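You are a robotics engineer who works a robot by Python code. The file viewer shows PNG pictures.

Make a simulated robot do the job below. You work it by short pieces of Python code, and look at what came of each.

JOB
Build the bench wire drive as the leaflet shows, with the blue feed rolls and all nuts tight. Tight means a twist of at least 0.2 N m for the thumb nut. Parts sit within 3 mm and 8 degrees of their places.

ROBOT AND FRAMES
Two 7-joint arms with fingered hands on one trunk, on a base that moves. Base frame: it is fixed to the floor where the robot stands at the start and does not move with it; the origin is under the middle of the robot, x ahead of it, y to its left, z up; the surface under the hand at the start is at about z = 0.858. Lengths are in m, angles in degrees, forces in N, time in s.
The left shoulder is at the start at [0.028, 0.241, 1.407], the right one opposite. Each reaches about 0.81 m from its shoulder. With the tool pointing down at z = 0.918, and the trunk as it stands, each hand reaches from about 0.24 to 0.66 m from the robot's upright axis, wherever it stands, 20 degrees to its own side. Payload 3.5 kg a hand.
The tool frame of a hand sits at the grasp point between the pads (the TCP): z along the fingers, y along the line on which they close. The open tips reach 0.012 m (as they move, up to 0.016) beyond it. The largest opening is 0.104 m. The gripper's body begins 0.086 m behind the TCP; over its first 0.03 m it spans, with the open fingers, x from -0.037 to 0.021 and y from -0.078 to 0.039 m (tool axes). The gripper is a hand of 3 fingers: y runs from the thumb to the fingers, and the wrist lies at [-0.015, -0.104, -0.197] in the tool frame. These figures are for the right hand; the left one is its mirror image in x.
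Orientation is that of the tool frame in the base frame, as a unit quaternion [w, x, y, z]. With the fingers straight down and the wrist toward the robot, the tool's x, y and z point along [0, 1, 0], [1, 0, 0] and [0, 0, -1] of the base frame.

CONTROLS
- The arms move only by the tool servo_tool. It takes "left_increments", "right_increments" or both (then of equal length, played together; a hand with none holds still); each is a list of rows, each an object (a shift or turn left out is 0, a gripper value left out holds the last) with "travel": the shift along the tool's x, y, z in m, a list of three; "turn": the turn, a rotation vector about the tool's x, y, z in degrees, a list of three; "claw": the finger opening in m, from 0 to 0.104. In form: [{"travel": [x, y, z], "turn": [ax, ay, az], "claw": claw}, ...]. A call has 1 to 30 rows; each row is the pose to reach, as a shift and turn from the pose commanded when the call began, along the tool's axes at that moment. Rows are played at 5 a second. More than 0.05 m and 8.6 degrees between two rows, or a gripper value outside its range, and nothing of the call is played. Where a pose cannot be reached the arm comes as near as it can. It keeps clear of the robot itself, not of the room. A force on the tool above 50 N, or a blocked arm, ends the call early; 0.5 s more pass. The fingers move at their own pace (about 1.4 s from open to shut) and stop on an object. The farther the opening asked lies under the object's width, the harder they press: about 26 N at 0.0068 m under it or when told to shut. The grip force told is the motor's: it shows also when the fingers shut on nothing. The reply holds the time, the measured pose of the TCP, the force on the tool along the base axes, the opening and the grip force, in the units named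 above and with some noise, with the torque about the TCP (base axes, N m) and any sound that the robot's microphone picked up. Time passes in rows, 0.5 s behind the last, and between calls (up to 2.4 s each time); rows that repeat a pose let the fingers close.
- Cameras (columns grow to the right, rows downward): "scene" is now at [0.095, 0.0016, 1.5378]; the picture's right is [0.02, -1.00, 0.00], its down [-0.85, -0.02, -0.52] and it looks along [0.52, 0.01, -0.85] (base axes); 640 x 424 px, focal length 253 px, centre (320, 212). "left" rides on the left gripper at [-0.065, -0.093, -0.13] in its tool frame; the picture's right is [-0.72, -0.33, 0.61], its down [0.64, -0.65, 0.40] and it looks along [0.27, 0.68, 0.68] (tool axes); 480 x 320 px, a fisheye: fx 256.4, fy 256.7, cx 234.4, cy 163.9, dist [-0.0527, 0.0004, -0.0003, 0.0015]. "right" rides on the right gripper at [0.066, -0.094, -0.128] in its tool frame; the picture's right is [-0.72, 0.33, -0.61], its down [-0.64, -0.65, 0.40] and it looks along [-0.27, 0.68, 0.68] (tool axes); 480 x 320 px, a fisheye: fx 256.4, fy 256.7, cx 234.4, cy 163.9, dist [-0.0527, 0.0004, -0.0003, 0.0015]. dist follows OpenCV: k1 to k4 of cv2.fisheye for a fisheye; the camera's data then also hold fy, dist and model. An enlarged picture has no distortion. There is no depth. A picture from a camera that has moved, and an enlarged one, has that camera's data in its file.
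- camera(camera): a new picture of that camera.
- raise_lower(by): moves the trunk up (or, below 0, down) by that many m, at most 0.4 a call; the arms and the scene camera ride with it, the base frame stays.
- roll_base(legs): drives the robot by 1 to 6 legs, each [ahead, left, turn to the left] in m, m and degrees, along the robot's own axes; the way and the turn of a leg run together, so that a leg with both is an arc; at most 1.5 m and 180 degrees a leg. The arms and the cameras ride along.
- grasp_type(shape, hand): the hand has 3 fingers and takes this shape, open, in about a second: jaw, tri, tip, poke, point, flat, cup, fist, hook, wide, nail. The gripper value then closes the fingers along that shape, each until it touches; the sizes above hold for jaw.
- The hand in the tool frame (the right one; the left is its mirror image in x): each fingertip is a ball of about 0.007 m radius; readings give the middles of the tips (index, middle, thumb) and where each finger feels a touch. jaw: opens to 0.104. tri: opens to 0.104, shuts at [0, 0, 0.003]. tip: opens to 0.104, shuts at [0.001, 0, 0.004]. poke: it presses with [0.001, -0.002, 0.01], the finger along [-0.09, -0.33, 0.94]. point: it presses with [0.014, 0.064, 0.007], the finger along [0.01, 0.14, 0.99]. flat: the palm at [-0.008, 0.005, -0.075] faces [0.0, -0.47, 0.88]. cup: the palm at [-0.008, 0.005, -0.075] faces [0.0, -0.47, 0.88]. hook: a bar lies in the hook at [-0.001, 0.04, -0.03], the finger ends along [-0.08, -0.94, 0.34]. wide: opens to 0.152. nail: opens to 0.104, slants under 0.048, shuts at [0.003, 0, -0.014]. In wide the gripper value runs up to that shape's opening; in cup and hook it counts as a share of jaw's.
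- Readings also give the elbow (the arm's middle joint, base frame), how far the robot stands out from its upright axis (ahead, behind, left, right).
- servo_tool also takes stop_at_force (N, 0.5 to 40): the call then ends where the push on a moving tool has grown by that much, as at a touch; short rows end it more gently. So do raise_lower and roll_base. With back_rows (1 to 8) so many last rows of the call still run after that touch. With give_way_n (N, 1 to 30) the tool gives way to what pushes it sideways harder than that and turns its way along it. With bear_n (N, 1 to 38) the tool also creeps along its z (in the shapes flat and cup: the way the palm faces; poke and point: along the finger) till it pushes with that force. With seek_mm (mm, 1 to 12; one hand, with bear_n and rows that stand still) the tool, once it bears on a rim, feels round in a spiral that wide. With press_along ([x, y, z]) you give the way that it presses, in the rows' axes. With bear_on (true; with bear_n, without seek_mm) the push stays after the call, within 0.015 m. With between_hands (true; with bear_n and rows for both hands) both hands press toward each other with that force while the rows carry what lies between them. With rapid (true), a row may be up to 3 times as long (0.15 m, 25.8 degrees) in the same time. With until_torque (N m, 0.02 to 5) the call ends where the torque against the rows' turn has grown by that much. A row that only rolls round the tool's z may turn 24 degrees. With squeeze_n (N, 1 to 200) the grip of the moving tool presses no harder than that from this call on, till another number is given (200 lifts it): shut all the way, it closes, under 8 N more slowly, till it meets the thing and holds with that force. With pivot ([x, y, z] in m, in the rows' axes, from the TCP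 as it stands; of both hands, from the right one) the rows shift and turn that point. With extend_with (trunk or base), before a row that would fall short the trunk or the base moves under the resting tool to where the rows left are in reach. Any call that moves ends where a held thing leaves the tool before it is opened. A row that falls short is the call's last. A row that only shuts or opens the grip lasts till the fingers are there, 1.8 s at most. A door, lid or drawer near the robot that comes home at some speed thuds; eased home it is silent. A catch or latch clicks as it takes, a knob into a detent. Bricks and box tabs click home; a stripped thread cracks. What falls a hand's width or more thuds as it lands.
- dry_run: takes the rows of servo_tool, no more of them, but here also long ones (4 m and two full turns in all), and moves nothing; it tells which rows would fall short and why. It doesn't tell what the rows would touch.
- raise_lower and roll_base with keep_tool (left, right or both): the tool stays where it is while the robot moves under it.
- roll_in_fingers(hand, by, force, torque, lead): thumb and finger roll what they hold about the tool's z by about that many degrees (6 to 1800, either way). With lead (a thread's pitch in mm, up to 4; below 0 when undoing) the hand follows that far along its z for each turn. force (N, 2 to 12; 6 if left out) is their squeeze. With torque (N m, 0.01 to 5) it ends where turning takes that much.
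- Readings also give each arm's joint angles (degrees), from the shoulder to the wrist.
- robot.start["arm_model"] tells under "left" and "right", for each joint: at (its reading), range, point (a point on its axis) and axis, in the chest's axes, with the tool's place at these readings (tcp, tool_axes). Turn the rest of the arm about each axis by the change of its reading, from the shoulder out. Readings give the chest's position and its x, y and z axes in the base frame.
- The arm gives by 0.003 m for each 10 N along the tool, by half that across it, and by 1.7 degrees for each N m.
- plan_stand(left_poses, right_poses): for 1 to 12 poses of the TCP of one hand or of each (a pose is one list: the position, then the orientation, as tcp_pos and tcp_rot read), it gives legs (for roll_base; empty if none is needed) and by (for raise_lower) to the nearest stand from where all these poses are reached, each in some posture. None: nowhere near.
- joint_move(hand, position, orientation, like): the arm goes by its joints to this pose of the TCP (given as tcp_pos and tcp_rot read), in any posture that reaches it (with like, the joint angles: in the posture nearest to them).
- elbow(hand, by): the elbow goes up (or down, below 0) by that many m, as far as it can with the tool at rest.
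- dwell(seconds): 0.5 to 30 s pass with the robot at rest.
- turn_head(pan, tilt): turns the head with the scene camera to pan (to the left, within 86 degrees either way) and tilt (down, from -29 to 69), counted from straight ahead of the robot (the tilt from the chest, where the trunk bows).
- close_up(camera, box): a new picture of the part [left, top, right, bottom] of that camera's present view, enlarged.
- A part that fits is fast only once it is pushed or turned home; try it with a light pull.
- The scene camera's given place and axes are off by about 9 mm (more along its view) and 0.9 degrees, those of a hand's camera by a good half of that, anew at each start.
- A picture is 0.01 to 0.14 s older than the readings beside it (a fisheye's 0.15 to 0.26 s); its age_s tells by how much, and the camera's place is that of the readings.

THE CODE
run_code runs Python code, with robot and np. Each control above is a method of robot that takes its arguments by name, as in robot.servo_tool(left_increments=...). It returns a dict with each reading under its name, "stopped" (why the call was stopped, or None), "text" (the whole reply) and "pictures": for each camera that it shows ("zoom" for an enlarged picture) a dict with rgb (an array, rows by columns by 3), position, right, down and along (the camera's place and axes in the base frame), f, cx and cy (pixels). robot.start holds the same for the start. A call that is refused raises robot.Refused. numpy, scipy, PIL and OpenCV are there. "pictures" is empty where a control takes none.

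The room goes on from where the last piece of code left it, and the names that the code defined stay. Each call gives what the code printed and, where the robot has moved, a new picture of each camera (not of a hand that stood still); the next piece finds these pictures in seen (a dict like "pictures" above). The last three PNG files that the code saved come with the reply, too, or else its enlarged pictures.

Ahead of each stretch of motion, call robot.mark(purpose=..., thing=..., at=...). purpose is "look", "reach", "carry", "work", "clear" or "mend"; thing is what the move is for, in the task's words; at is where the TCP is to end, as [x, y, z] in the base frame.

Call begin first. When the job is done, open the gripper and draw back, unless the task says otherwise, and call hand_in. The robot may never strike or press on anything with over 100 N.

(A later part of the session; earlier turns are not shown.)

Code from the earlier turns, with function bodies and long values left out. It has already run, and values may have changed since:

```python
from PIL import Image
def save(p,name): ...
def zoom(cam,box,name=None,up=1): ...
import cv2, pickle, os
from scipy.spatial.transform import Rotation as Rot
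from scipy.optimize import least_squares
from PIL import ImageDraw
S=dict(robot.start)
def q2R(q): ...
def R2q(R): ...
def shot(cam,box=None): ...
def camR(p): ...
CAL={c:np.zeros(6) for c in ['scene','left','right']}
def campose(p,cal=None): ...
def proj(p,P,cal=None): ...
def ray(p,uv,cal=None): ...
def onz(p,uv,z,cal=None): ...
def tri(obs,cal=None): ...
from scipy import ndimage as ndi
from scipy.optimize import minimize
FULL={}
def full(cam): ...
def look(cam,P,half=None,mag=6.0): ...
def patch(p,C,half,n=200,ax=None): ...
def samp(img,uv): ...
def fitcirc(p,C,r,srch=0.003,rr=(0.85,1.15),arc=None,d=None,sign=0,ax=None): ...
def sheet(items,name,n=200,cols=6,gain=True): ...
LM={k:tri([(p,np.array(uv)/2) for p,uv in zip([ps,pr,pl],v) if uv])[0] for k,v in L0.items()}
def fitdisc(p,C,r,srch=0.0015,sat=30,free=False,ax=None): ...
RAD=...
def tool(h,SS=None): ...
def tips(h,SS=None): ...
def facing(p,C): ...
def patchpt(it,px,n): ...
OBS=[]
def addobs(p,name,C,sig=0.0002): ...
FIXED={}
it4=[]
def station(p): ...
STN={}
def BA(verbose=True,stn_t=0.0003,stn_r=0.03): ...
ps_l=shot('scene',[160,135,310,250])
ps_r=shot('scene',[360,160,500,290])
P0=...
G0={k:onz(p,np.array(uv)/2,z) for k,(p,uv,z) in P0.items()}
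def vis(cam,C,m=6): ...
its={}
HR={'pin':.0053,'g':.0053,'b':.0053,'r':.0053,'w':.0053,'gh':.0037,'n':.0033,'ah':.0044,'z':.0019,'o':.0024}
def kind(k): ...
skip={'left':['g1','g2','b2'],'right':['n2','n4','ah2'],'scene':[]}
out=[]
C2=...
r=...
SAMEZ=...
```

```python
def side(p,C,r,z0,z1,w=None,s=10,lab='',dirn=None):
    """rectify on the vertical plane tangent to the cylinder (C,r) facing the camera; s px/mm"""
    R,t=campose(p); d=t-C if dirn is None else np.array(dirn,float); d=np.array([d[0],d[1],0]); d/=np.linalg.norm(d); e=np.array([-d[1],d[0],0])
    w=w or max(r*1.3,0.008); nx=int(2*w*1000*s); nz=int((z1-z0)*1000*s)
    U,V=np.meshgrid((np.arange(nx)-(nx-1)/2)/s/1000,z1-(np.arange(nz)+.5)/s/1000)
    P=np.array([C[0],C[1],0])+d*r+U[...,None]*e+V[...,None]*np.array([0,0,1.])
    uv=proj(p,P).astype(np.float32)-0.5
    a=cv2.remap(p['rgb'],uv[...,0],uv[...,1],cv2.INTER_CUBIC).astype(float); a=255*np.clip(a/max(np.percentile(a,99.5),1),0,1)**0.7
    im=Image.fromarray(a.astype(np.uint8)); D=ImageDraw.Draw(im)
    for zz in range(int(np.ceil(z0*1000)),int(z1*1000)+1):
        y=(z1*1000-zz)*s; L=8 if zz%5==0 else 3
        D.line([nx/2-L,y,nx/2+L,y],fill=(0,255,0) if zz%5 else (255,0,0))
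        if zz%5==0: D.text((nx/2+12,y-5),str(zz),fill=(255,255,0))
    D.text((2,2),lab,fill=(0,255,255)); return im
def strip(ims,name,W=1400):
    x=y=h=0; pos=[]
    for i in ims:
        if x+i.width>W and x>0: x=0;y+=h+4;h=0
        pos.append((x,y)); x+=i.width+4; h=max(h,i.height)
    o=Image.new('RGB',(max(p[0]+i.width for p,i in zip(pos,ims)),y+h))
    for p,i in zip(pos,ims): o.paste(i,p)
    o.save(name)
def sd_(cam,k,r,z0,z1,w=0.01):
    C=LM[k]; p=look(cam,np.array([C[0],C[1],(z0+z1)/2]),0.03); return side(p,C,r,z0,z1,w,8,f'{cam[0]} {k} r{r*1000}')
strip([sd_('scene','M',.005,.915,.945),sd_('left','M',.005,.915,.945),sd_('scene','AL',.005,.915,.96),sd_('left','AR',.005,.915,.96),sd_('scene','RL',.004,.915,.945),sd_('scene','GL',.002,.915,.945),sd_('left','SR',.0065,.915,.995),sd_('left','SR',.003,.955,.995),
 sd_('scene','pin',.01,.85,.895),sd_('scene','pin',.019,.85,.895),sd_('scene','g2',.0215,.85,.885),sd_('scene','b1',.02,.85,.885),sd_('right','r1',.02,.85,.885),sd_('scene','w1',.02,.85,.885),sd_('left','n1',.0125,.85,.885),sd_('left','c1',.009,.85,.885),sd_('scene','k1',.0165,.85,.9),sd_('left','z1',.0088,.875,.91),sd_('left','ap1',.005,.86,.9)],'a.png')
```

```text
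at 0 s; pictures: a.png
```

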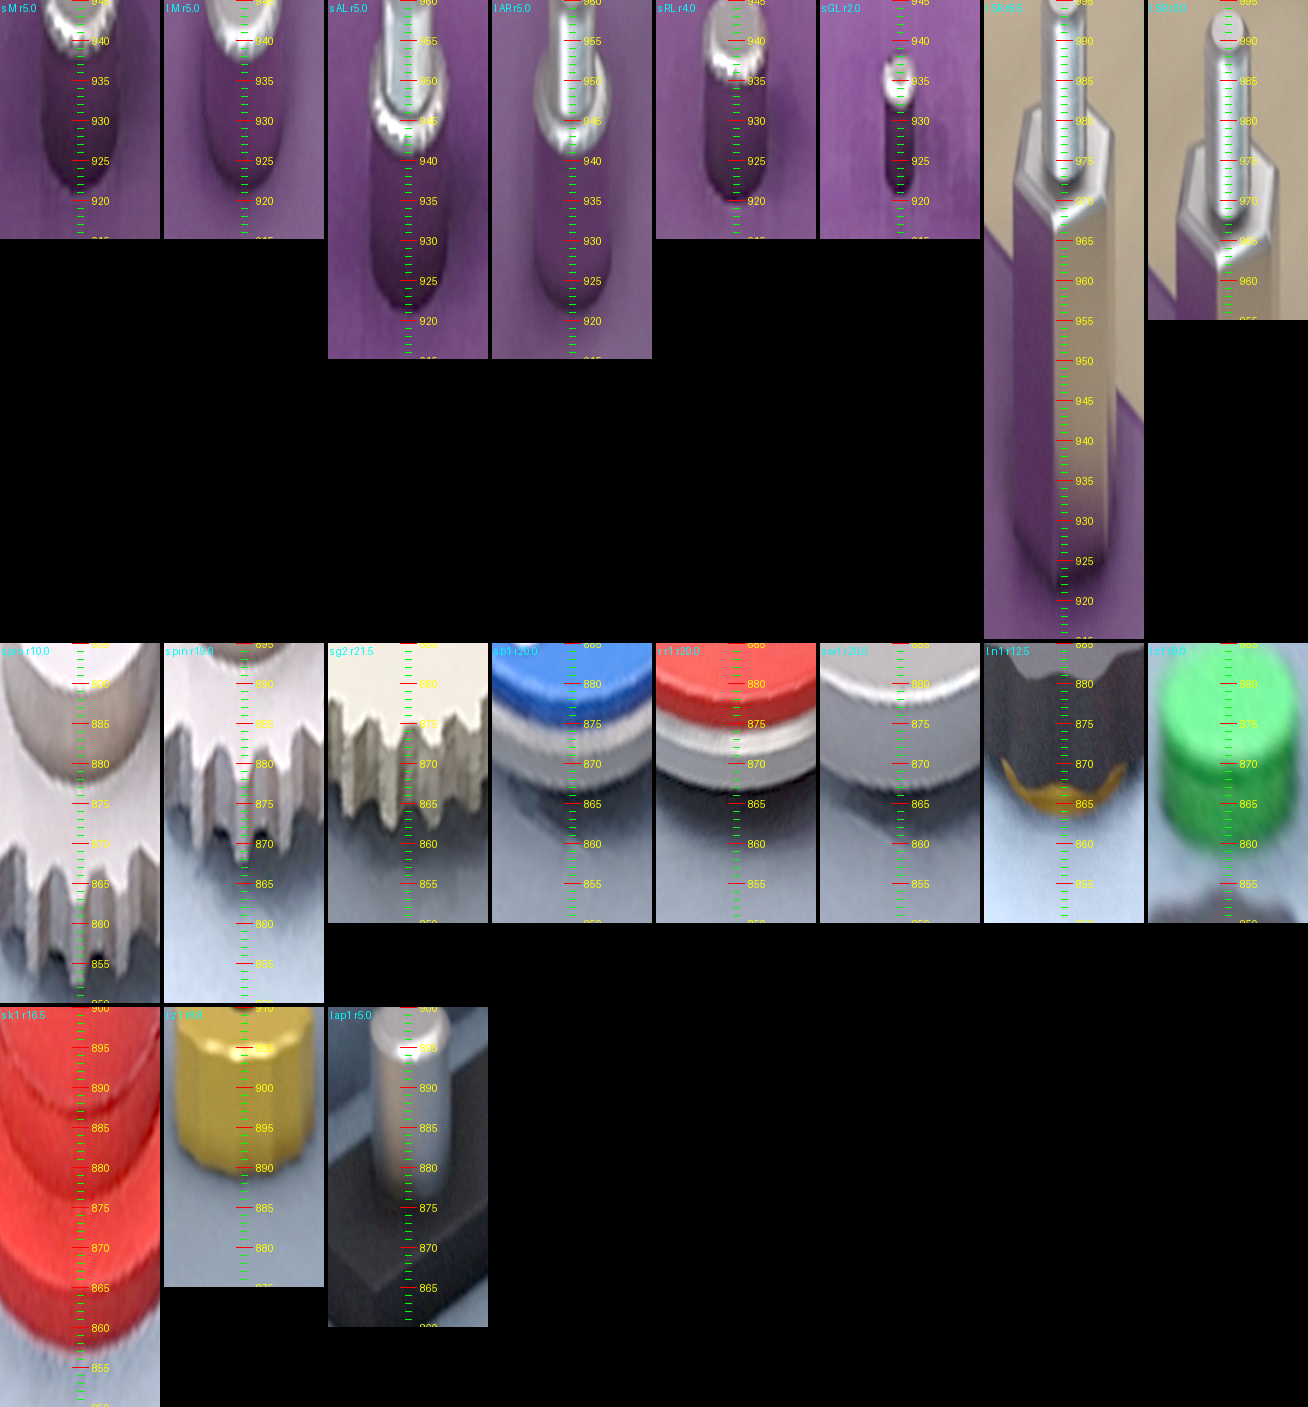

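```python
from scipy.spatial.transform import Slerp
R0=np.array([[0,1,0],[1,0,0],[0,0,-1.]]).T
def Rz(a): return Rot.from_euler('z',a,degrees=True).as_matrix()
def down(yaw): return Rz(yaw)@R0
CMD={h:[np.array(S[h+'_tcp_pos'],float),q2R(S[h+'_tcp_rot'])] for h in ['left','right']}
CLAW={'left':0.104,'right':0.104}
LOG=[]
def upd(r):
    for k,v in r.items():
        if k not in('pictures',): S[k]=v
    for h in ['left','right']:
        for k in list(S.keys()):
            if k.startswith(h) and k not in r and ('touch' in k or 'mean' in k): del S[k]
    for c,p in r.get('pictures',{}).items():
        if c in('scene','left','right'): p=dict(p); p['cam']=c; p['id']=-1; FULL[c]=p
    LOG.append({k:v for k,v in r.items() if k!='pictures'})
    return r
def brief(r,h=None):
    for l in r['text'].split('\n'):
        if any(l.startswith(s) for s in['chest','trunk travel','stands out','robot x','head pan']) or 'elbow' in l.split(':')[0]: continue
        if h and l.startswith({'left':'right_','right':'left_'}[h]): continue
        print('  ',l)
def mkrows(h,poses):
    t0,Rc=CMD[h]; rows=[]
    for P,R,c in poses:
        row=dict(travel=[float(x) for x in Rc.T@(np.asarray(P)-t0)],turn=[float(x) for x in np.degrees(Rot.from_matrix(Rc.T@R).as_rotvec())])
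        if c is not None: row['claw']=float(c)
        rows.append(row)
    return rows
def play(show=True,dry=False,**kw):
    hs=[h for h in['left','right'] if h in kw]; P={h:list(kw.pop(h)) for h in hs}; n=max(len(v) for v in P.values())
    for h in hs: P[h]+= [(P[h][-1][0],P[h][-1][1],None)]*(n-len(P[h]))
    a={h+'_increments':mkrows(h,P[h]) for h in hs}
    if dry:
        r=robot.dry_run(**a); print(r['text']); return r
    r=upd(robot.servo_tool(**a,**kw))
    for h in hs:
        cs=[c for _,_,c in P[h] if c is not None]
        if cs: CLAW[h]=cs[-1]
        if r['stopped'] or any(k in kw for k in['bear_n','give_way_n']): CMD[h]=list(tool(h))
        else: CMD[h]=[np.array(P[h][-1][0],float),P[h][-1][1]]
    if show: brief(r,hs[0] if len(hs)==1 else None)
    return r
def bez(ctrl,s):
    c=[np.asarray(x,float) for x in ctrl]
    while len(c)>1: c=[a*(1-s)+b*s for a,b in zip(c[:-1],c[1:])]
    return c[0]
def path(h,P1,R1=None,via=(),claw=None,v=0.04,w=7.5,nmin=2,rs=(0,1),cs=(0,0.8),start=None,Rvia=None):
    """smooth Bezier path from commanded pose; rs: share of the way in which the hand turns"""
    P0,Rs=start or CMD[h]; R1=Rs if R1 is None else R1; ctrl=[P0,*via,P1]
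    ss=np.linspace(0,1,400); pts=np.array([bez(ctrl,s) for s in ss]); L=np.r_[0,np.cumsum(np.linalg.norm(np.diff(pts,axis=0),axis=1))]
    Rl=[Rs]+list(Rvia or [])+[R1]; an=[np.degrees(Rot.from_matrix(a.T@b).magnitude()) for a,b in zip(Rl[:-1],Rl[1:])]; ang=sum(an)
    kt=np.r_[0,np.cumsum(np.array(an)+1e-6)]; sl=Slerp(kt/kt[-1],Rot.from_matrix(np.array(Rl)))
    def prof(u,a=0.3):
        u=np.clip(u,0,1); k=1/(1-a)
        return np.where(u<a,k*u*u/(2*a),np.where(u>1-a,1-k*(1-u)**2/(2*a),k*(u-a/2)))
    n=max(nmin,int(np.ceil(L[-1]/v/0.7)),int(np.ceil(ang/w/0.7/(rs[1]-rs[0]))))
    out=[]; c0=CLAW[h]
    for i in range(1,n+1):
        u=i/n; f=float(prof(u)); P=np.array([np.interp(f*L[-1],L,pts[:,k]) for k in range(3)]) if L[-1]>1e-9 else np.array(P1,float)
        R=sl(float(np.clip(prof((u-rs[0])/(rs[1]-rs[0])),0,1))).as_matrix()
        c=None if claw is None else (claw if u>cs[0] else None)
        out.append((P,R,c))
    return out
MOUNT={'left':np.array([-0.065,-0.093,-0.13]),'right':np.array([0.066,-0.094,-0.128])}
RM={h:R0.T@camR(robot.start['pictures'][h]) for h in['left','right']}
def ctool(h,p=None):
    p=p or FULL[h]; R=camR(p)@RM[h].T; return np.array(p['position'])-R@MOUNT[h],R
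def cmp(h):
    t,R=tool(h); tc,Rc=ctool(h); t0,Rr=CMD[h]
    print(h,'cmd',t0,'read-cmd',((t-t0)*1000).round(2),np.degrees(Rot.from_matrix(R@Rr.T).as_rotvec()).round(2),'cam-cmd',((tc-t0)*1000).round(2),np.degrees(Rot.from_matrix(Rc@Rr.T).as_rotvec()).round(2))
for h in['left','right']: CMD[h][1]=R0.copy(); cmp(h)
Z=np.array([0,0,1.])
tgt=LM['pin']+np.array([0,-0.0013,0.045])
pp=path('left',tgt,down(0),via=[tgt+0.1*Z],claw=0.042)
play(left=pp,dry=True)
robot.mark(purpose='reach',thing='pinion',at=[float(x) for x in LM['pin']])
play(left=pp); cmp('left'); cmp('right')
```

```text
left cmd [0.3637 0.189  1.1456] read-cmd [0. 0. 0.] [0.08 0.08 0.  ] cam-cmd [ 0.4 -2.5  2. ] [0. 0. 0.]
right cmd [ 0.4433 -0.2072  1.1625] read-cmd [0. 0. 0.] [0.   0.   0.16] cam-cmd [ 0.7 -0.5  0.6] [0. 0. 0.]
every row is in reach
left fingertips at the last pose, as now bent (base frame): [[0.474, 0.232, 0.932], [0.475, 0.249, 0.931], [0.357, 0.238, 0.933]]
   clock: 2.2
   left_tcp_pos: [0.4162, 0.2368, 0.9341]
   left_tcp_rot: [-0.001, 0.707, 0.707, 0.0]
   left_force: [-0.3, 0.1, -0.1]
   left_wrist_torque: [0.02, 0.02, -0.01]
   left_opening: 0.0403
   left_finger_force: 0.1
   left_shape: jaw
   left_fingertips: [[-0.0059, 0.028, 0.0039], [0.0112, 0.0282, 0.0045], [0.0001, -0.0285, 0.0027]]
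   left_joint angles: [-1.8, 15.9, -11.5, 105.9, 5.1, -63.6, 16.8]
   left joints allow a turn about the tool's z of: [200.0, -30.0]
left cmd [0.4158 0.2392 0.9339] read-cmd [ 0.39 -2.38  0.2 ] [0.08 0.08 0.  ] cam-cmd [-51.71 -52.68 213.7 ] [0. 0. 0.]
right cmd [ 0.4433 -0.2072  1.1625] read-cmd [0. 0. 0.] [0.   0.   0.16] cam-cmd [ 0.7 -0.5  0.6] [0. 0. 0.]
at 2 s; pictures: scene, left
```

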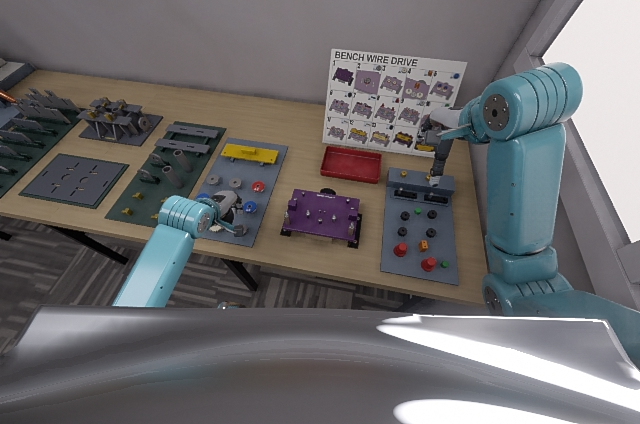

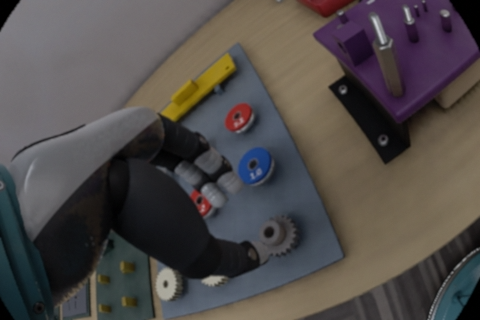

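```python
def fresh(*cams):
    for c in cams or ['scene','left','right']: full(c)
fresh(); cmp('left'); cmp('right')
print(FULL['scene']['position'],FULL['right']['position'],S['chest position'],S['chest axes'],S['robot x, y, heading'])
def fitlm(cam,k,srch=0.003,C=None):
    C=LM[k] if C is None else C; p=look(cam,C,0.012); kd=kind(k)
    if k in('GL','GR'):
        C2,r,s=fitcirc(p,C-0.0008*Z,0.0019,srch=srch,rr=(0.95,1.05),sign=1,d=0.0003); C2=C2+0.0008*Z
    elif k in RAD: C2,r,s=fitdisc(p,C,RAD[k],srch=srch,sat=18)
    elif kd in('b','r'): C2,r,s=fitcirc(p,C,.0066,srch=srch,rr=(0.97,1.03),d=0.0003)
    elif kd in HR: C2,r,s=fitcirc(p,C,HR[kd],srch=srch,rr=(0.95,1.05),sign=-1,d=0.0003)
    elif kd=='c': C2,r,s=fitcirc(p,C,.0085,srch=srch,rr=(0.97,1.03),sign=1,d=0.0004)
    elif kd=='k': C2,r,s=fitdisc(p,C,.0095,srch=srch,sat=15,free=True)
    elif kd=='ap': C2,r,s=fitdisc(p,C,.0038,srch=srch,sat=18)
    d=(C2-C)*1000
    return (p,C2,r,max(0.007,r*1.4),f'{cam[0]} {k} {d[0]:.1f},{d[1]:.1f}')
def survey(pairs,name='a.png',srch=0.003):
    o=[fitlm(c,k,srch) for c,ks in pairs.items() for k in ks if vis(c,LM[k])]
    sheet(o,name,n=150,cols=8); return o
def accept(o,skip=(),sig=0.00015,fix={}):
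    for i,it in enumerate(o):
        p,C=it[:2]; k=it[4].split()[1]; key=it[4].split()[0]+' '+k
        if key in skip: continue
        if key in fix: C=patchpt(it,fix[key],150)
        addobs(p,k,C,sig*(2 if k in('GL','GR','RL','RR','PL','PR','M') or p['cam']=='scene' else 1))
LM['w2']=onz(FULL['scene'],(213,178.5),LM['w1'][2])
o=survey({'left':['pin','b1','r1','g2','gh1','SL','AL','M','PL','GL','RL'],'scene':['AL','AR','SL','SR','w1','w2','b2','b1','r1']})
p=look('left',LM['pin'],0.05); save(p,'b.png')
```

```text
left cmd [0.4158 0.2392 0.9339] read-cmd [ 0.39 -2.38  0.2 ] [0.08 0.08 0.  ] cam-cmd [ 0.4  -3.05  1.55] [ 0.01 -0.02 -0.06]
right cmd [ 0.4433 -0.2072  1.1625] read-cmd [0. 0. 0.] [0.   0.   0.16] cam-cmd [ 0.71 -0.51  0.71] [-0.   -0.01  0.  ]
[0.095  0.0017 1.5378] [ 0.35   -0.1417  1.2912] [0.0081, -0.0003, 1.4075] [[0.9998, 0.0, -0.0222], [0.0, 1.0, 0.0], [0.0222, 0.0, 0.9998]] [0.0012, -0.0022, 0.2]
at 2 s; pictures: a.png, b.png
```

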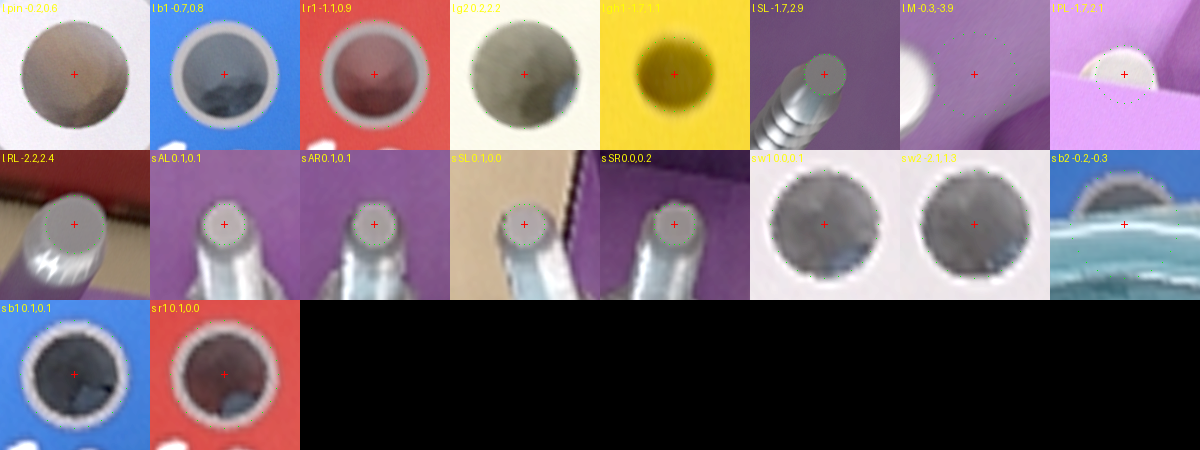

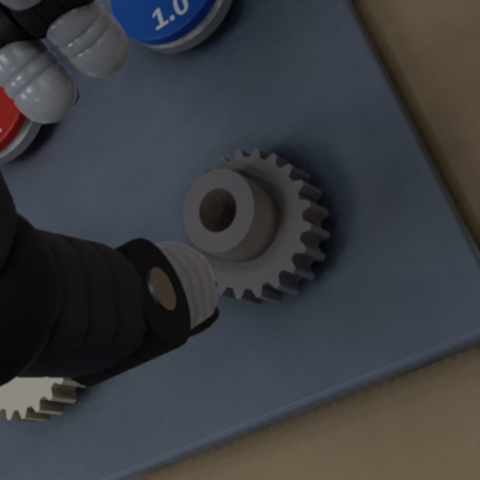

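```python
accept(o,skip=['l M','l PL','s b2'])
SAMEZ+=[('w1','w2')]; del FIXED['g1']
def ctips(h,loc=None):
    t,R=ctool(h); return t+np.array(S[h+'_fingertips'] if loc is None else loc)@R.T
# restate the start fingertips with the steadier pose
loc={'left':[[-0.006,0.0579,0.0032],[0.0113,0.0589,0.0042]],'right':[[0.006,0.0579,0.0032],[-0.0113,0.0589,0.0042]]}
for h in loc:
    t,R=ctool(h,robot.start['pictures'][h])
    for i in(0,1): FIXED[f'tip_{h}_{i}_0']=(t+R@np.array(loc[h][i]),0.0005)
T=ctips('left'); it4=[]
for i,arc in [(0,(-40,110)),(1,(-40,130))]:
    p=look('left',T[i],0.015); ax=facing(p,T[i]); C2,r,s=fitcirc(p,T[i],0.0069,srch=0.002,rr=(0.98,1.02),arc=arc,ax=ax,d=0.0003)
    it4.append((p,C2,r,0.012,f'tip {i} {((C2-T[i])*1000).round(1)}',ax))
    nm=f'tip_left_{i}_1'; FIXED[nm]=(T[i],0.0005); addobs(p,nm,C2,0.0003)
sheet(it4,'a.png',n=300,cols=4)
BA(['pin','g1','g2','b1','b2','w1','w2','M','AL','AR','SL','SR','RL','PL'])
def polar(p,C,r0,r1,n=720,m=60):
    a=np.arange(n)*2*np.pi/n; rr=np.linspace(r1,r0,m)
    P=C+rr[:,None,None]*np.stack([np.cos(a),np.sin(a),0*a],-1)[None]
    return samp(p['rgb'].astype(np.float32),proj(p,P))
pp_=look('left',LM['pin'],0.03); Cp=LM['pin']-0.012*Z
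sheet([(pp_,Cp,[.015,.018],0.025,'pin'),(look('left',LM['g2'],0.03),LM['g2'],[.019,.022],0.025,'g2 left'),(its['scene'][2][0],LM['g2'],[.019,.022],0.025,'g2'),(its['scene'][1][0],LM['g1'],[.019,.022],0.025,'g1'),(its['scene'][0][0],Cp,[.015,.018],0.025,'pin'),(its['left'][0][0],Cp,[.015,.018],0.025,'pin')],'b.png',n=450,cols=3)
```

```text
rms mm 0.12857813700885776 n 109 cost 48.42600424617246
scene [-0.273 -0.328 -0.329] [ 6.05  7.09 -6.95] sd [0.1  0.1  0.08] [1.21 1.04 0.76]
left [ 0.262 -0.917  0.1  ] [ 3.04 -0.88  0.85] sd [0.1  0.1  0.08] [0.51 0.48 1.08]
right [-0.103 -0.146 -0.54 ] [ 8.72 -3.77  5.68] sd [0.12 0.1  0.07] [0.62 0.56 1.  ]
bad: []
AL [0.4413 0.0403 0.9527] [0.89 0.32 1.1 ]
AR [ 0.4296 -0.0312  0.9527] [0.87 0.31 1.1 ]
M [0.4234 0.0065 0.9369] [0.9  0.36 1.23]
PL [0.49   0.0795 0.9383] [1.01 0.39 1.17]
RL [0.5147 0.059  0.934 ] [1.02 0.35 1.11]
SL [0.4185 0.0949 0.9851] [0.85 0.37 1.01]
SR [ 0.3904 -0.0758  0.9851] [0.79 0.34 1.02]
b1 [0.4978 0.228  0.8761] [1.1  0.54 1.24]
b2 [0.5241 0.3834 0.8761] [1.45 1.06 1.24]
g1 [0.4307 0.3183 0.8748] [1.07 0.72 1.28]
g2 [0.4437 0.3958 0.8748] [1.15 0.89 1.27]
pin [0.4182 0.2408 0.8868] [1.2  0.77 1.85]
w1 [0.5896 0.2924 0.8762] [1.34 0.69 1.32]
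w2 [0.6015 0.3703 0.8762] [1.5  0.93 1.32]
at 2 s; pictures: a.png, b.png
```

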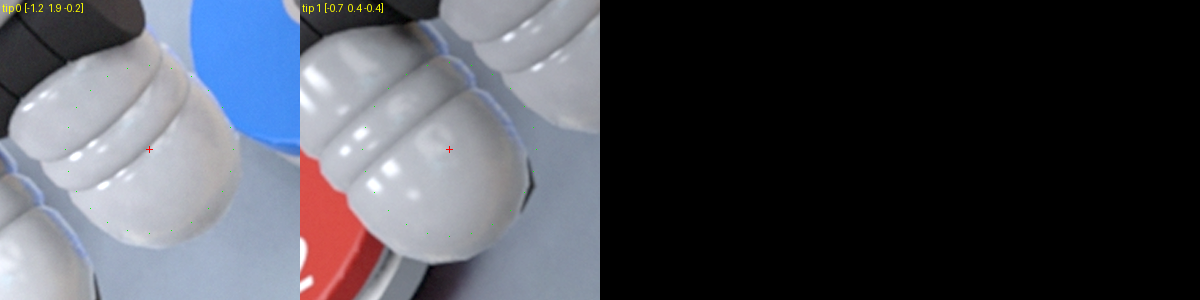

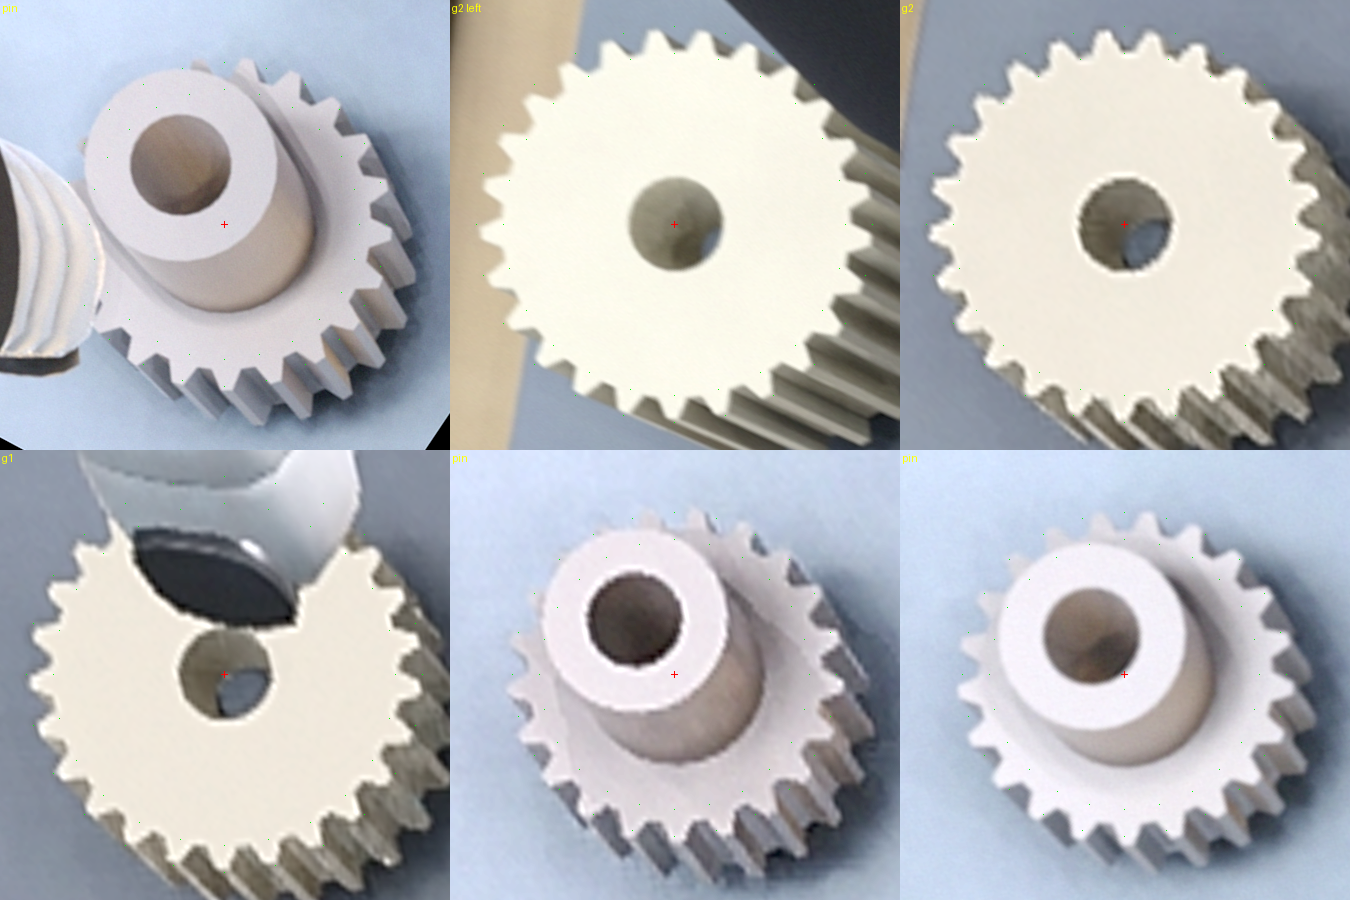

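```python
OBS[:]=[o_ for o_ in OBS if o_['name'] not in('tip_left_0_1','tip_left_1_1')]
# patches were made under the former calibration: use stored pixel positions
def ptuv(it,px,n,cal=None): return proj(it[0],patchpt(it,px,n),cal)
T=ctips('left'); it5=[(it[0],T[i],0.0068,0.012,'pred',facing(it[0],T[i])) for i,it in enumerate(it4)]
sheet(it5,'a.png',n=300,cols=4)
BA(['pin','M','AL','c1'])
it5=[(it[0],T[i],0.0068,0.012,'pred',facing(it[0],T[i])) for i,it in enumerate(it4)]
p=look('left',T[2],0.015); it5.append((p,T[2],0.0068,0.012,'thumb',facing(p,T[2])))
sheet(it5,'b.png',n=400,cols=3)
```

```text
rms mm 0.12424048662888008 n 107 cost 41.984161931198884
scene [-0.21  -0.261 -0.279] [ 5.34  7.41 -6.27] sd [0.11 0.11 0.09] [1.27 1.06 0.85]
left [ 0.359 -0.906  0.118] [ 3.01 -1.04  1.59] sd [0.11 0.1  0.08] [0.55 0.49 1.16]
right [-0.116 -0.059 -0.491] [ 8.4  -3.85  5.83] sd [0.12 0.11 0.08] [0.64 0.57 1.05]
bad: []
AL [0.4419 0.0402 0.9526] [0.95 0.37 1.18]
M [0.424  0.0064 0.9367] [0.96 0.4  1.31]
c1 [ 0.5052 -0.2969  0.8668] [1.23 0.84 1.61]
pin [0.4192 0.2406 0.8866] [1.3  0.79 1.94]
at 2 s; pictures: a.png, b.png
```

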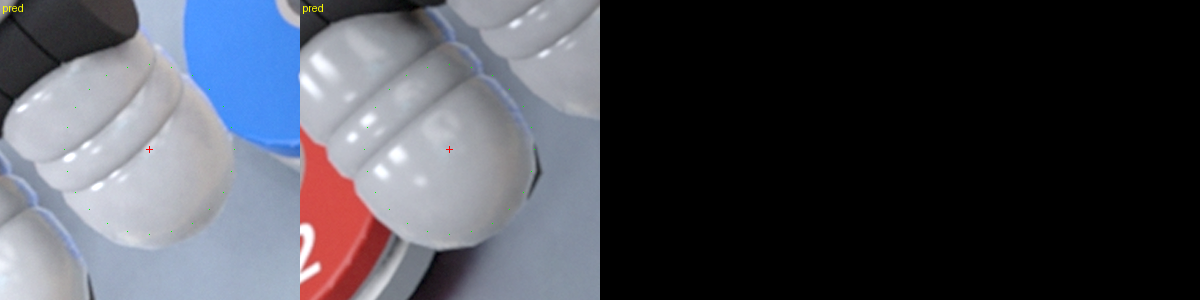

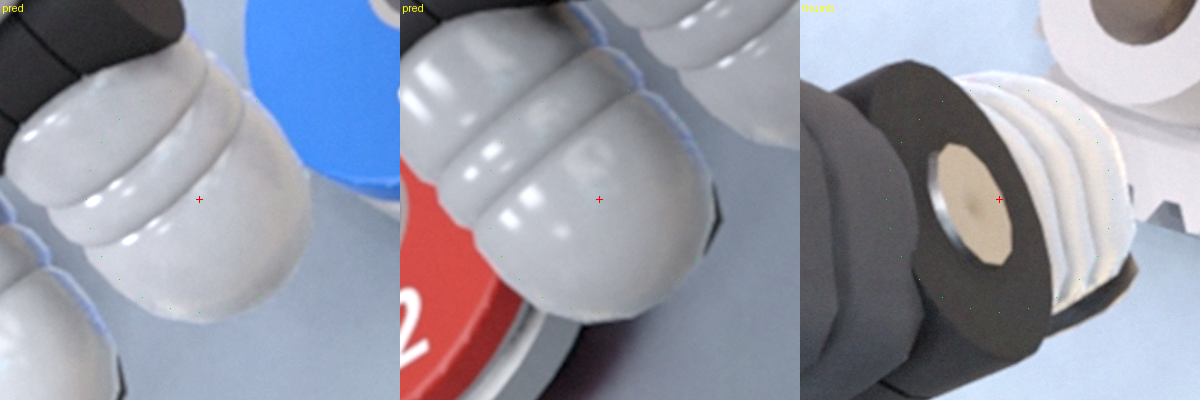

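```python
DEL={'left':[],'right':[]}
def sync(h,rot=False):
    full(h); t,R=ctool(h); DEL[h].append(R.T@(tool(h)[0]-t)); CMD[h][0]=t.copy()
    if rot: CMD[h][1]=R
    return t,R
def mark(purpose,thing,at): robot.mark(purpose=purpose,thing=thing,at=[round(float(x),4) for x in at])
def hold(h,c=None,n=1): return [(CMD[h][0].copy(),CMD[h][1],c)]*n
sync('left')
tg=np.array([LM['pin'][0],LM['pin'][1]-0.0013,0.887])
mark('reach','pinion',tg)
play(left=path('left',tg,down(0),via=[tg+0.02*Z],claw=0.034,v=0.02),show=False); print(S['left_force'],S['stopped'])
play(left=hold('left',0.0),squeeze_n=15)
fresh('left','scene'); cmp('left')
p=look('left',LM['pin'],0.04); save(p,'a.png')
o=survey({'left':['pin']},'b.png')
```

```text
[-0.3, 0.5, -0.4] None
   clock: 4.6
   left_tcp_pos: [0.4199, 0.2409, 0.8874]
   left_tcp_rot: [0.0, 0.707, 0.707, 0.0]
   left_force: [1.2, -1.6, 1.2]
   left_mean force: [0.53, 0.0, 0.8]
   left_wrist_torque: [0.04, -0.05, -0.03]
   left_opening: 0.0138
   left_finger_force: 10.3
   left_shape: jaw
   left_fingertips: [[-0.006, 0.0145, 0.004], [0.0109, 0.0142, 0.0034], [-0.0003, -0.0156, 0.003]]
   left_touch: [[-0.0036, 0.0147, 0.0125], [0.0074, 0.0135, 0.0121], [0.0007, -0.012, 0.0049]]
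   left_joint angles: [-1.4, 14.9, -12.1, 95.6, 4.2, -53.8, 16.3]
   left joints allow a turn about the tool's z of: [140.0, -30.0]
left cmd [0.4192 0.2393 0.887 ] read-cmd [0.72 1.62 0.4 ] [0. 0. 0.] cam-cmd [0.26 0.54 0.69] [-0.07  0.02 -0.08]
at 5 s; pictures: scene, left, a.png, b.png
```

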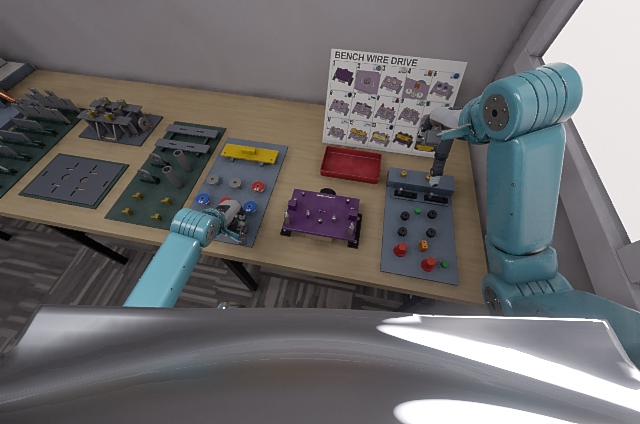

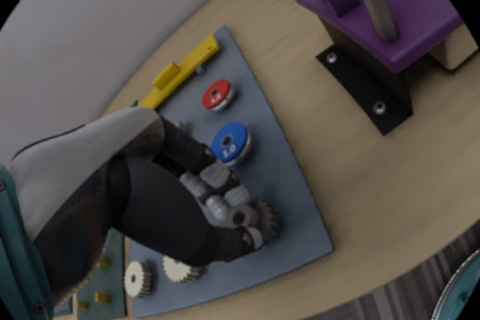

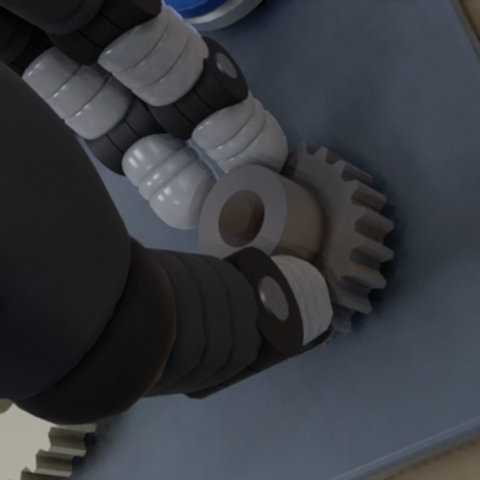

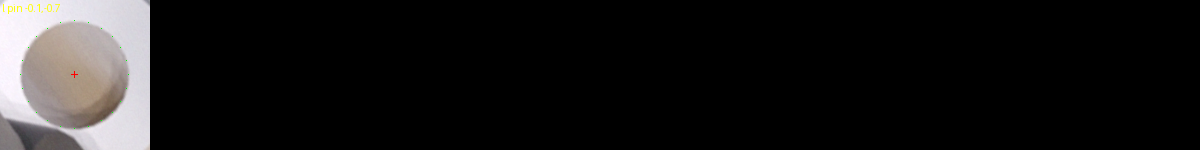

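```python
HELD={}
def setheld(h,C,p=None):
    t,R=ctool(h,p); HELD[h]=R.T@(C-t); print('held',h,(HELD[h]*1000).round(2))
setheld('left',o[0][1]); sync('left')
def tcp_for(h,P,R): return np.asarray(P)-R@HELD[h]
PH=0.022
tg=tcp_for('left',LM['M']+(PH+0.010)*Z,down(0))
s0=CMD['left'][0]
pp=path('left',tg,down(0),via=[s0+0.12*Z,np.array([s0[0],0.16,1.09]),np.array([tg[0],tg[1],1.10]),tg+0.06*Z])
def clear(pp,pts,drop,rad):
    P=np.array([x[0] for x in pp]); P=np.array([np.interp(np.linspace(0,len(P)-1,300),np.arange(len(P)),P[:,k]) for k in range(3)]).T
    for k in pts:
        m=np.linalg.norm(P[:,:2]-LM[k][:2],axis=1)<rad
        if m.any(): print('clear',k,round((P[m,2].min()-drop-LM[k][2])*1000,1))
clear(pp,['SL','AL'],0.024,0.03); print(len(pp))
mark('carry','pinion',tg-0.028*Z)
play(left=pp)
fresh(); cmp('left')
t,R=ctool('left'); LM['pin9']=t+R@HELD['left']
o=survey({'left':['pin9','AL','AR','SL','SR','GL','GR','RL','RR','PR','M','n1','n3','z1','ah1'],'right':['pin9','M','AR'],'scene':['pin9']},'b.png')
save(look('left',LM['pin9'],0.06),'a.png')
```

```text
held left [ 0.06 -0.33  1.1 ]
clear SL 45.6
clear AL 48.7
15
   clock: 8.1
   left_tcp_pos: [0.4247, 0.0082, 0.9688]
   left_tcp_rot: [-0.001, 0.707, 0.707, 0.0]
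   left_force: [0.0, 0.0, -0.3]
   left_wrist_torque: [-0.02, -0.02, 0.0]
   left_opening: 0.0114
   left_finger_force: 14.9
   left_shape: jaw
   left_fingertips: [[-0.007, 0.0132, 0.004], [0.0104, 0.0108, 0.0034], [0.0024, -0.0132, 0.0026]]
   left_touch: [[-0.0047, 0.0111, 0.0046], [0.0074, 0.0072, 0.0031], [0.0039, -0.0095, 0.0057]]
   left_joint angles: [21.4, 4.3, -51.8, 94.5, -10.7, -80.8, 52.9]
   left joints allow a turn about the tool's z of: [150.0, -20.0]
left cmd [0.4243 0.0063 0.9698] read-cmd [ 0.35  1.87 -1.05] [0.08 0.08 0.  ] cam-cmd [-1.67 -0.63  0.34] [ 0.    0.01 -0.  ]
at 8 s; pictures: scene, left, b.png, a.png
```

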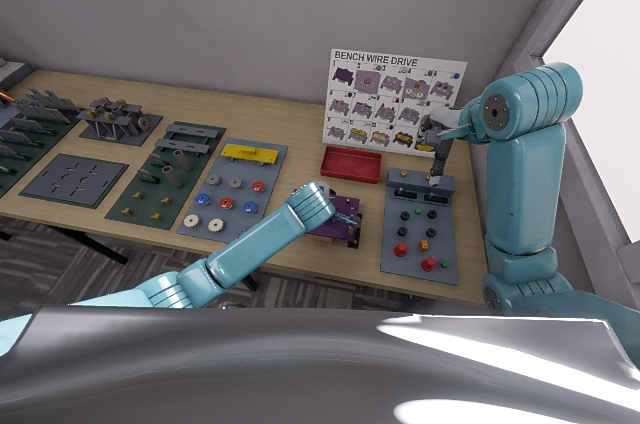

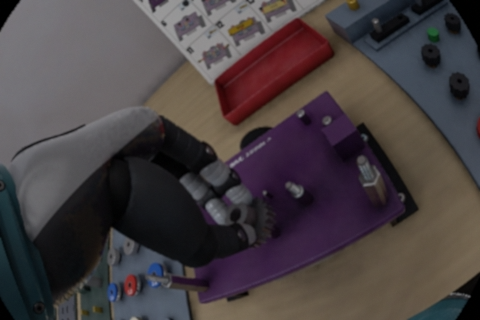

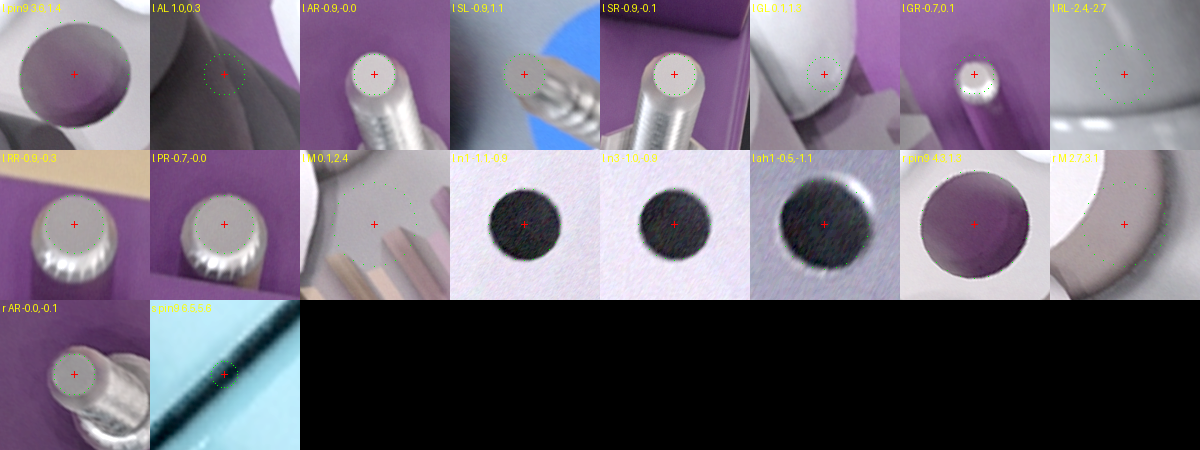

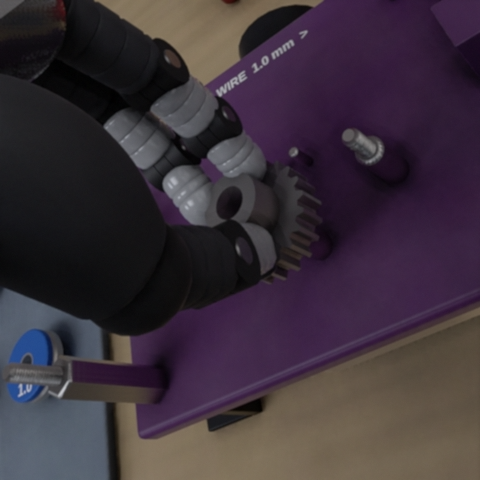

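```python
accept(o,skip=['l pin9','l AL','l GL','l RL','l M','r pin9','r M','s pin9','l GR','l SL'],fix={'l RR':(75,77),'l PR':(75,77)})
BA(['M','AL','AR','pin'])
X,e=tri([(o[0][0],proj(o[0][0],o[0][1])),(o[14][0],proj(o[14][0],o[14][1]))]); print(X,e)
pA=look('left',X-0.01*Z,0.03); pB=look('right',X-0.01*Z,0.03)
def up(p,name,k=2): Image.fromarray(np.uint8(255*(p['rgb']/255.)**0.6)).resize((p['rgb'].shape[1]*k,p['rgb'].shape[0]*k),Image.LANCZOS).save(name)
up(pA,'a.png'); up(pB,'b.png')
```

```text
rms mm 0.12854340503445655 n 115 cost 52.02875554772859
scene [-0.252 -0.113 -0.168] [ 3.54  7.01 -6.14] sd [0.1  0.09 0.07] [1.03 1.02 0.84]
left [ 0.442 -0.791  0.202] [ 2.48 -1.06  2.2 ] sd [0.1  0.09 0.07] [0.45 0.43 0.98]
right [-0.276  0.013 -0.437] [ 7.96 -4.27  5.18] sd [0.1  0.11 0.07] [0.61 0.52 0.93]
bad: []
AL [0.4417 0.0402 0.9529] [0.83 0.35 0.92]
AR [ 0.4298 -0.0312  0.9529] [0.8  0.35 0.92]
M [0.4238 0.0064 0.9371] [0.85 0.39 1.07]
pin [0.4195 0.2404 0.8868] [1.19 0.71 1.74]
[0.427  0.0078 0.9677] [np.float64(0.1052924786628135), np.float64(0.10529247866269209)]
at 8 s; pictures: a.png, b.png
```

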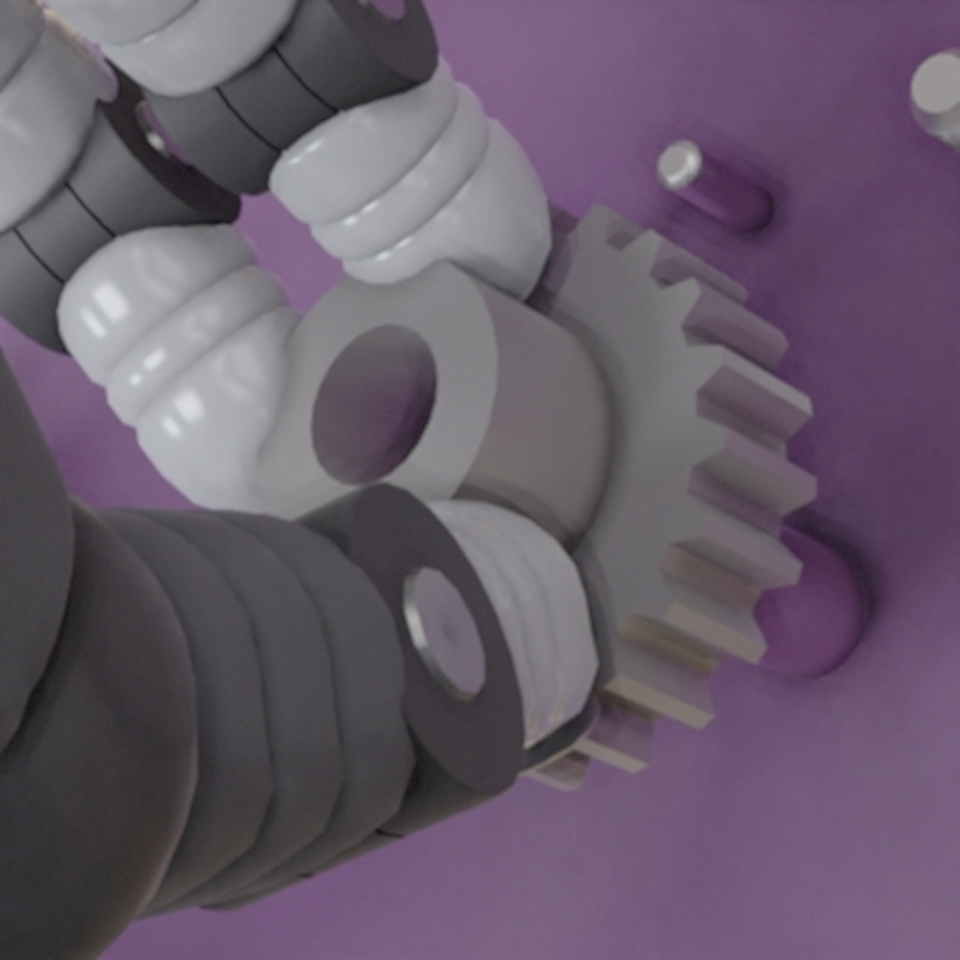

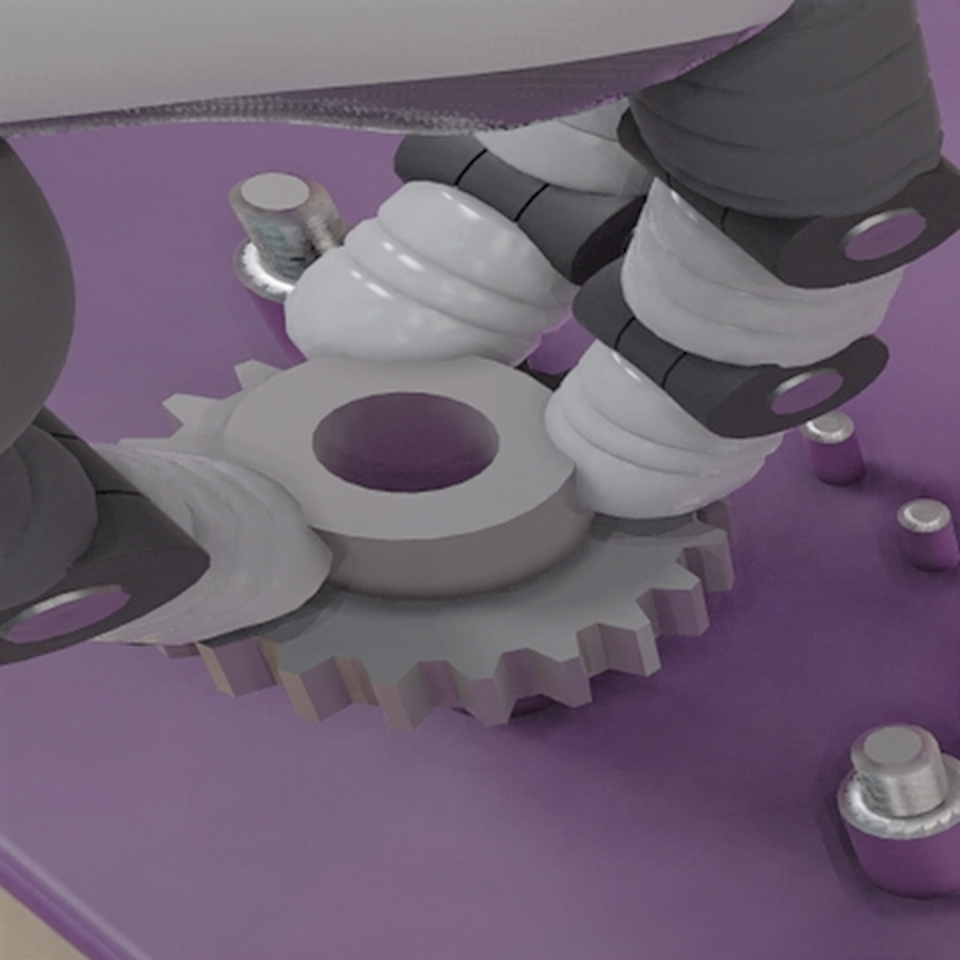

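```python
def circ(r,z,c=(0,0),a0=0,a1=360,n=None):
    n=n or max(16,int(r*1000*5*(a1-a0)/360)); a=np.radians(np.linspace(a0,a1,n,endpoint=False))
    return np.stack([c[0]+r*np.cos(a),c[1]+r*np.sin(a),z+0*a],1),np.stack([-np.sin(a),np.cos(a),0*a],1)
def seg(a,b,n=None):
    a=np.array(a,float); b=np.array(b,float); L=np.linalg.norm(b-a); n=n or max(6,int(L*1000*0.8)); s=(np.arange(n)+.5)/n
    return a+s[:,None]*(b-a),np.tile((b-a)/L,(n,1))
def model(*es): return np.vstack([e[0] for e in es]),np.vstack([e[1] for e in es])
def fitpose(pics,mod,C,R,free=(0,1,2,3,4),blurs=(4,2,1),starts=None,prior=None):
    """pose x: shift mm (base), rotvec deg (base). Maximises edge contrast."""
    P,T=mod; free=list(free)
    def pose(y):
        x=np.zeros(6); x[free]=y; return C+x[:3]/1000,Rot.from_rotvec(np.radians(x[3:])).as_matrix()@R
    def mk(b):
        G=[]
        for p in pics:
            px=np.linalg.norm(proj(p,C+0.001*campose(p)[0][:,0])-proj(p,C)); s=max(0.8,b*0.12*px)
            im=np.sqrt(p['rgb'].astype(np.float32)+4)*12
            gx=ndi.gaussian_filter(im,(s,s,0),order=(0,1,0))*s; gy=ndi.gaussian_filter(im,(s,s,0),order=(1,0,0))*s; G.append((gx,gy))
        def sc(y):
            c,r=pose(y); W=c+P@r.T; W2=W+1e-4*T@r.T; tot=0
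            for p,(gx,gy) in zip(pics,G):
                uv=proj(p,W); t=proj(p,W2)-uv; t/=np.linalg.norm(t,axis=1)[:,None]+1e-12
                ax_,ay_=samp(gx,uv),samp(gy,uv)
                gn=np.linalg.norm(ax_*(-t[:,1:2])+ay_*t[:,0:1],axis=1); gt=np.linalg.norm(ax_*t[:,0:1]+ay_*t[:,1:2],axis=1)
                tot+=np.sqrt(np.maximum(gn-gt,0)+0.5).mean()
            if prior is not None: tot-=0.01*((np.asarray(y)/np.asarray(prior))**2).sum()
            return -tot
        return sc
    ys=[np.array(s,float) for s in (starts or [np.zeros(len(free))])]; st=np.array([.12,.12,.12,.6,.6,.6])[free]
    for b in blurs:
        sc=mk(b); rs=[minimize(sc,y,method='Nelder-Mead',options=dict(xatol=0.02,fatol=1e-4,maxfev=500,initial_simplex=y+np.vstack([0*st,np.diag(st*b)]))) for y in ys]
        rs.sort(key=lambda r:r.fun); ys=[r.x for r in rs[:max(1,len(rs)//2)]]
    c,r=pose(ys[0]); return c,r,-rs[0].fun
def overlay(pics,mods,name,k=1.4):
    ims=[]
    for p in pics:
        a=p['rgb']/max(np.percentile(p['rgb'],99.5),1); im=Image.fromarray(np.uint8(255*np.clip(a,0,1)**0.7)); im=im.resize((int(im.width*k),int(im.height*k)),Image.LANCZOS); D=ImageDraw.Draw(im)
        for j,(mod,C,R) in enumerate(mods):
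            for u,v in proj(p,C+mod[0]@R.T)*k: D.ellipse([u-1.3,v-1.3,u+.3,v+.3],fill=[(0,255,0),(255,0,0),(0,255,255),(255,255,0)][j%4])
        ims.append(im)
    strip(ims,name,W=1900)
def tilt(R): return np.degrees(np.arctan2(R[0,2],R[2,2])).round(2),np.degrees(np.arctan2(R[1,2],R[2,2])).round(2)
mp=model(circ(.00525,0,n=50),circ(.0105,0),circ(.0105,-.012,a0=-170,a1=-40,n=30))
c,r,s=fitpose([pA,pB],mp,X,np.eye(3),starts=[[0,0,0,a,b] for a in(-8,0) for b in(5,12)])
print(c,tilt(r),s)
overlay([pA,pB],[(mp,c,r),(model(circ(.0184,-.012,n=120),circ(.0184,-.022,n=120)),c,r)],'a.png',1.9)
```

```text
[0.4264 0.0072 0.9692] (np.float64(6.1), np.float64(1.55)) 5.114299539259163
at 8 s; pictures: a.png
```

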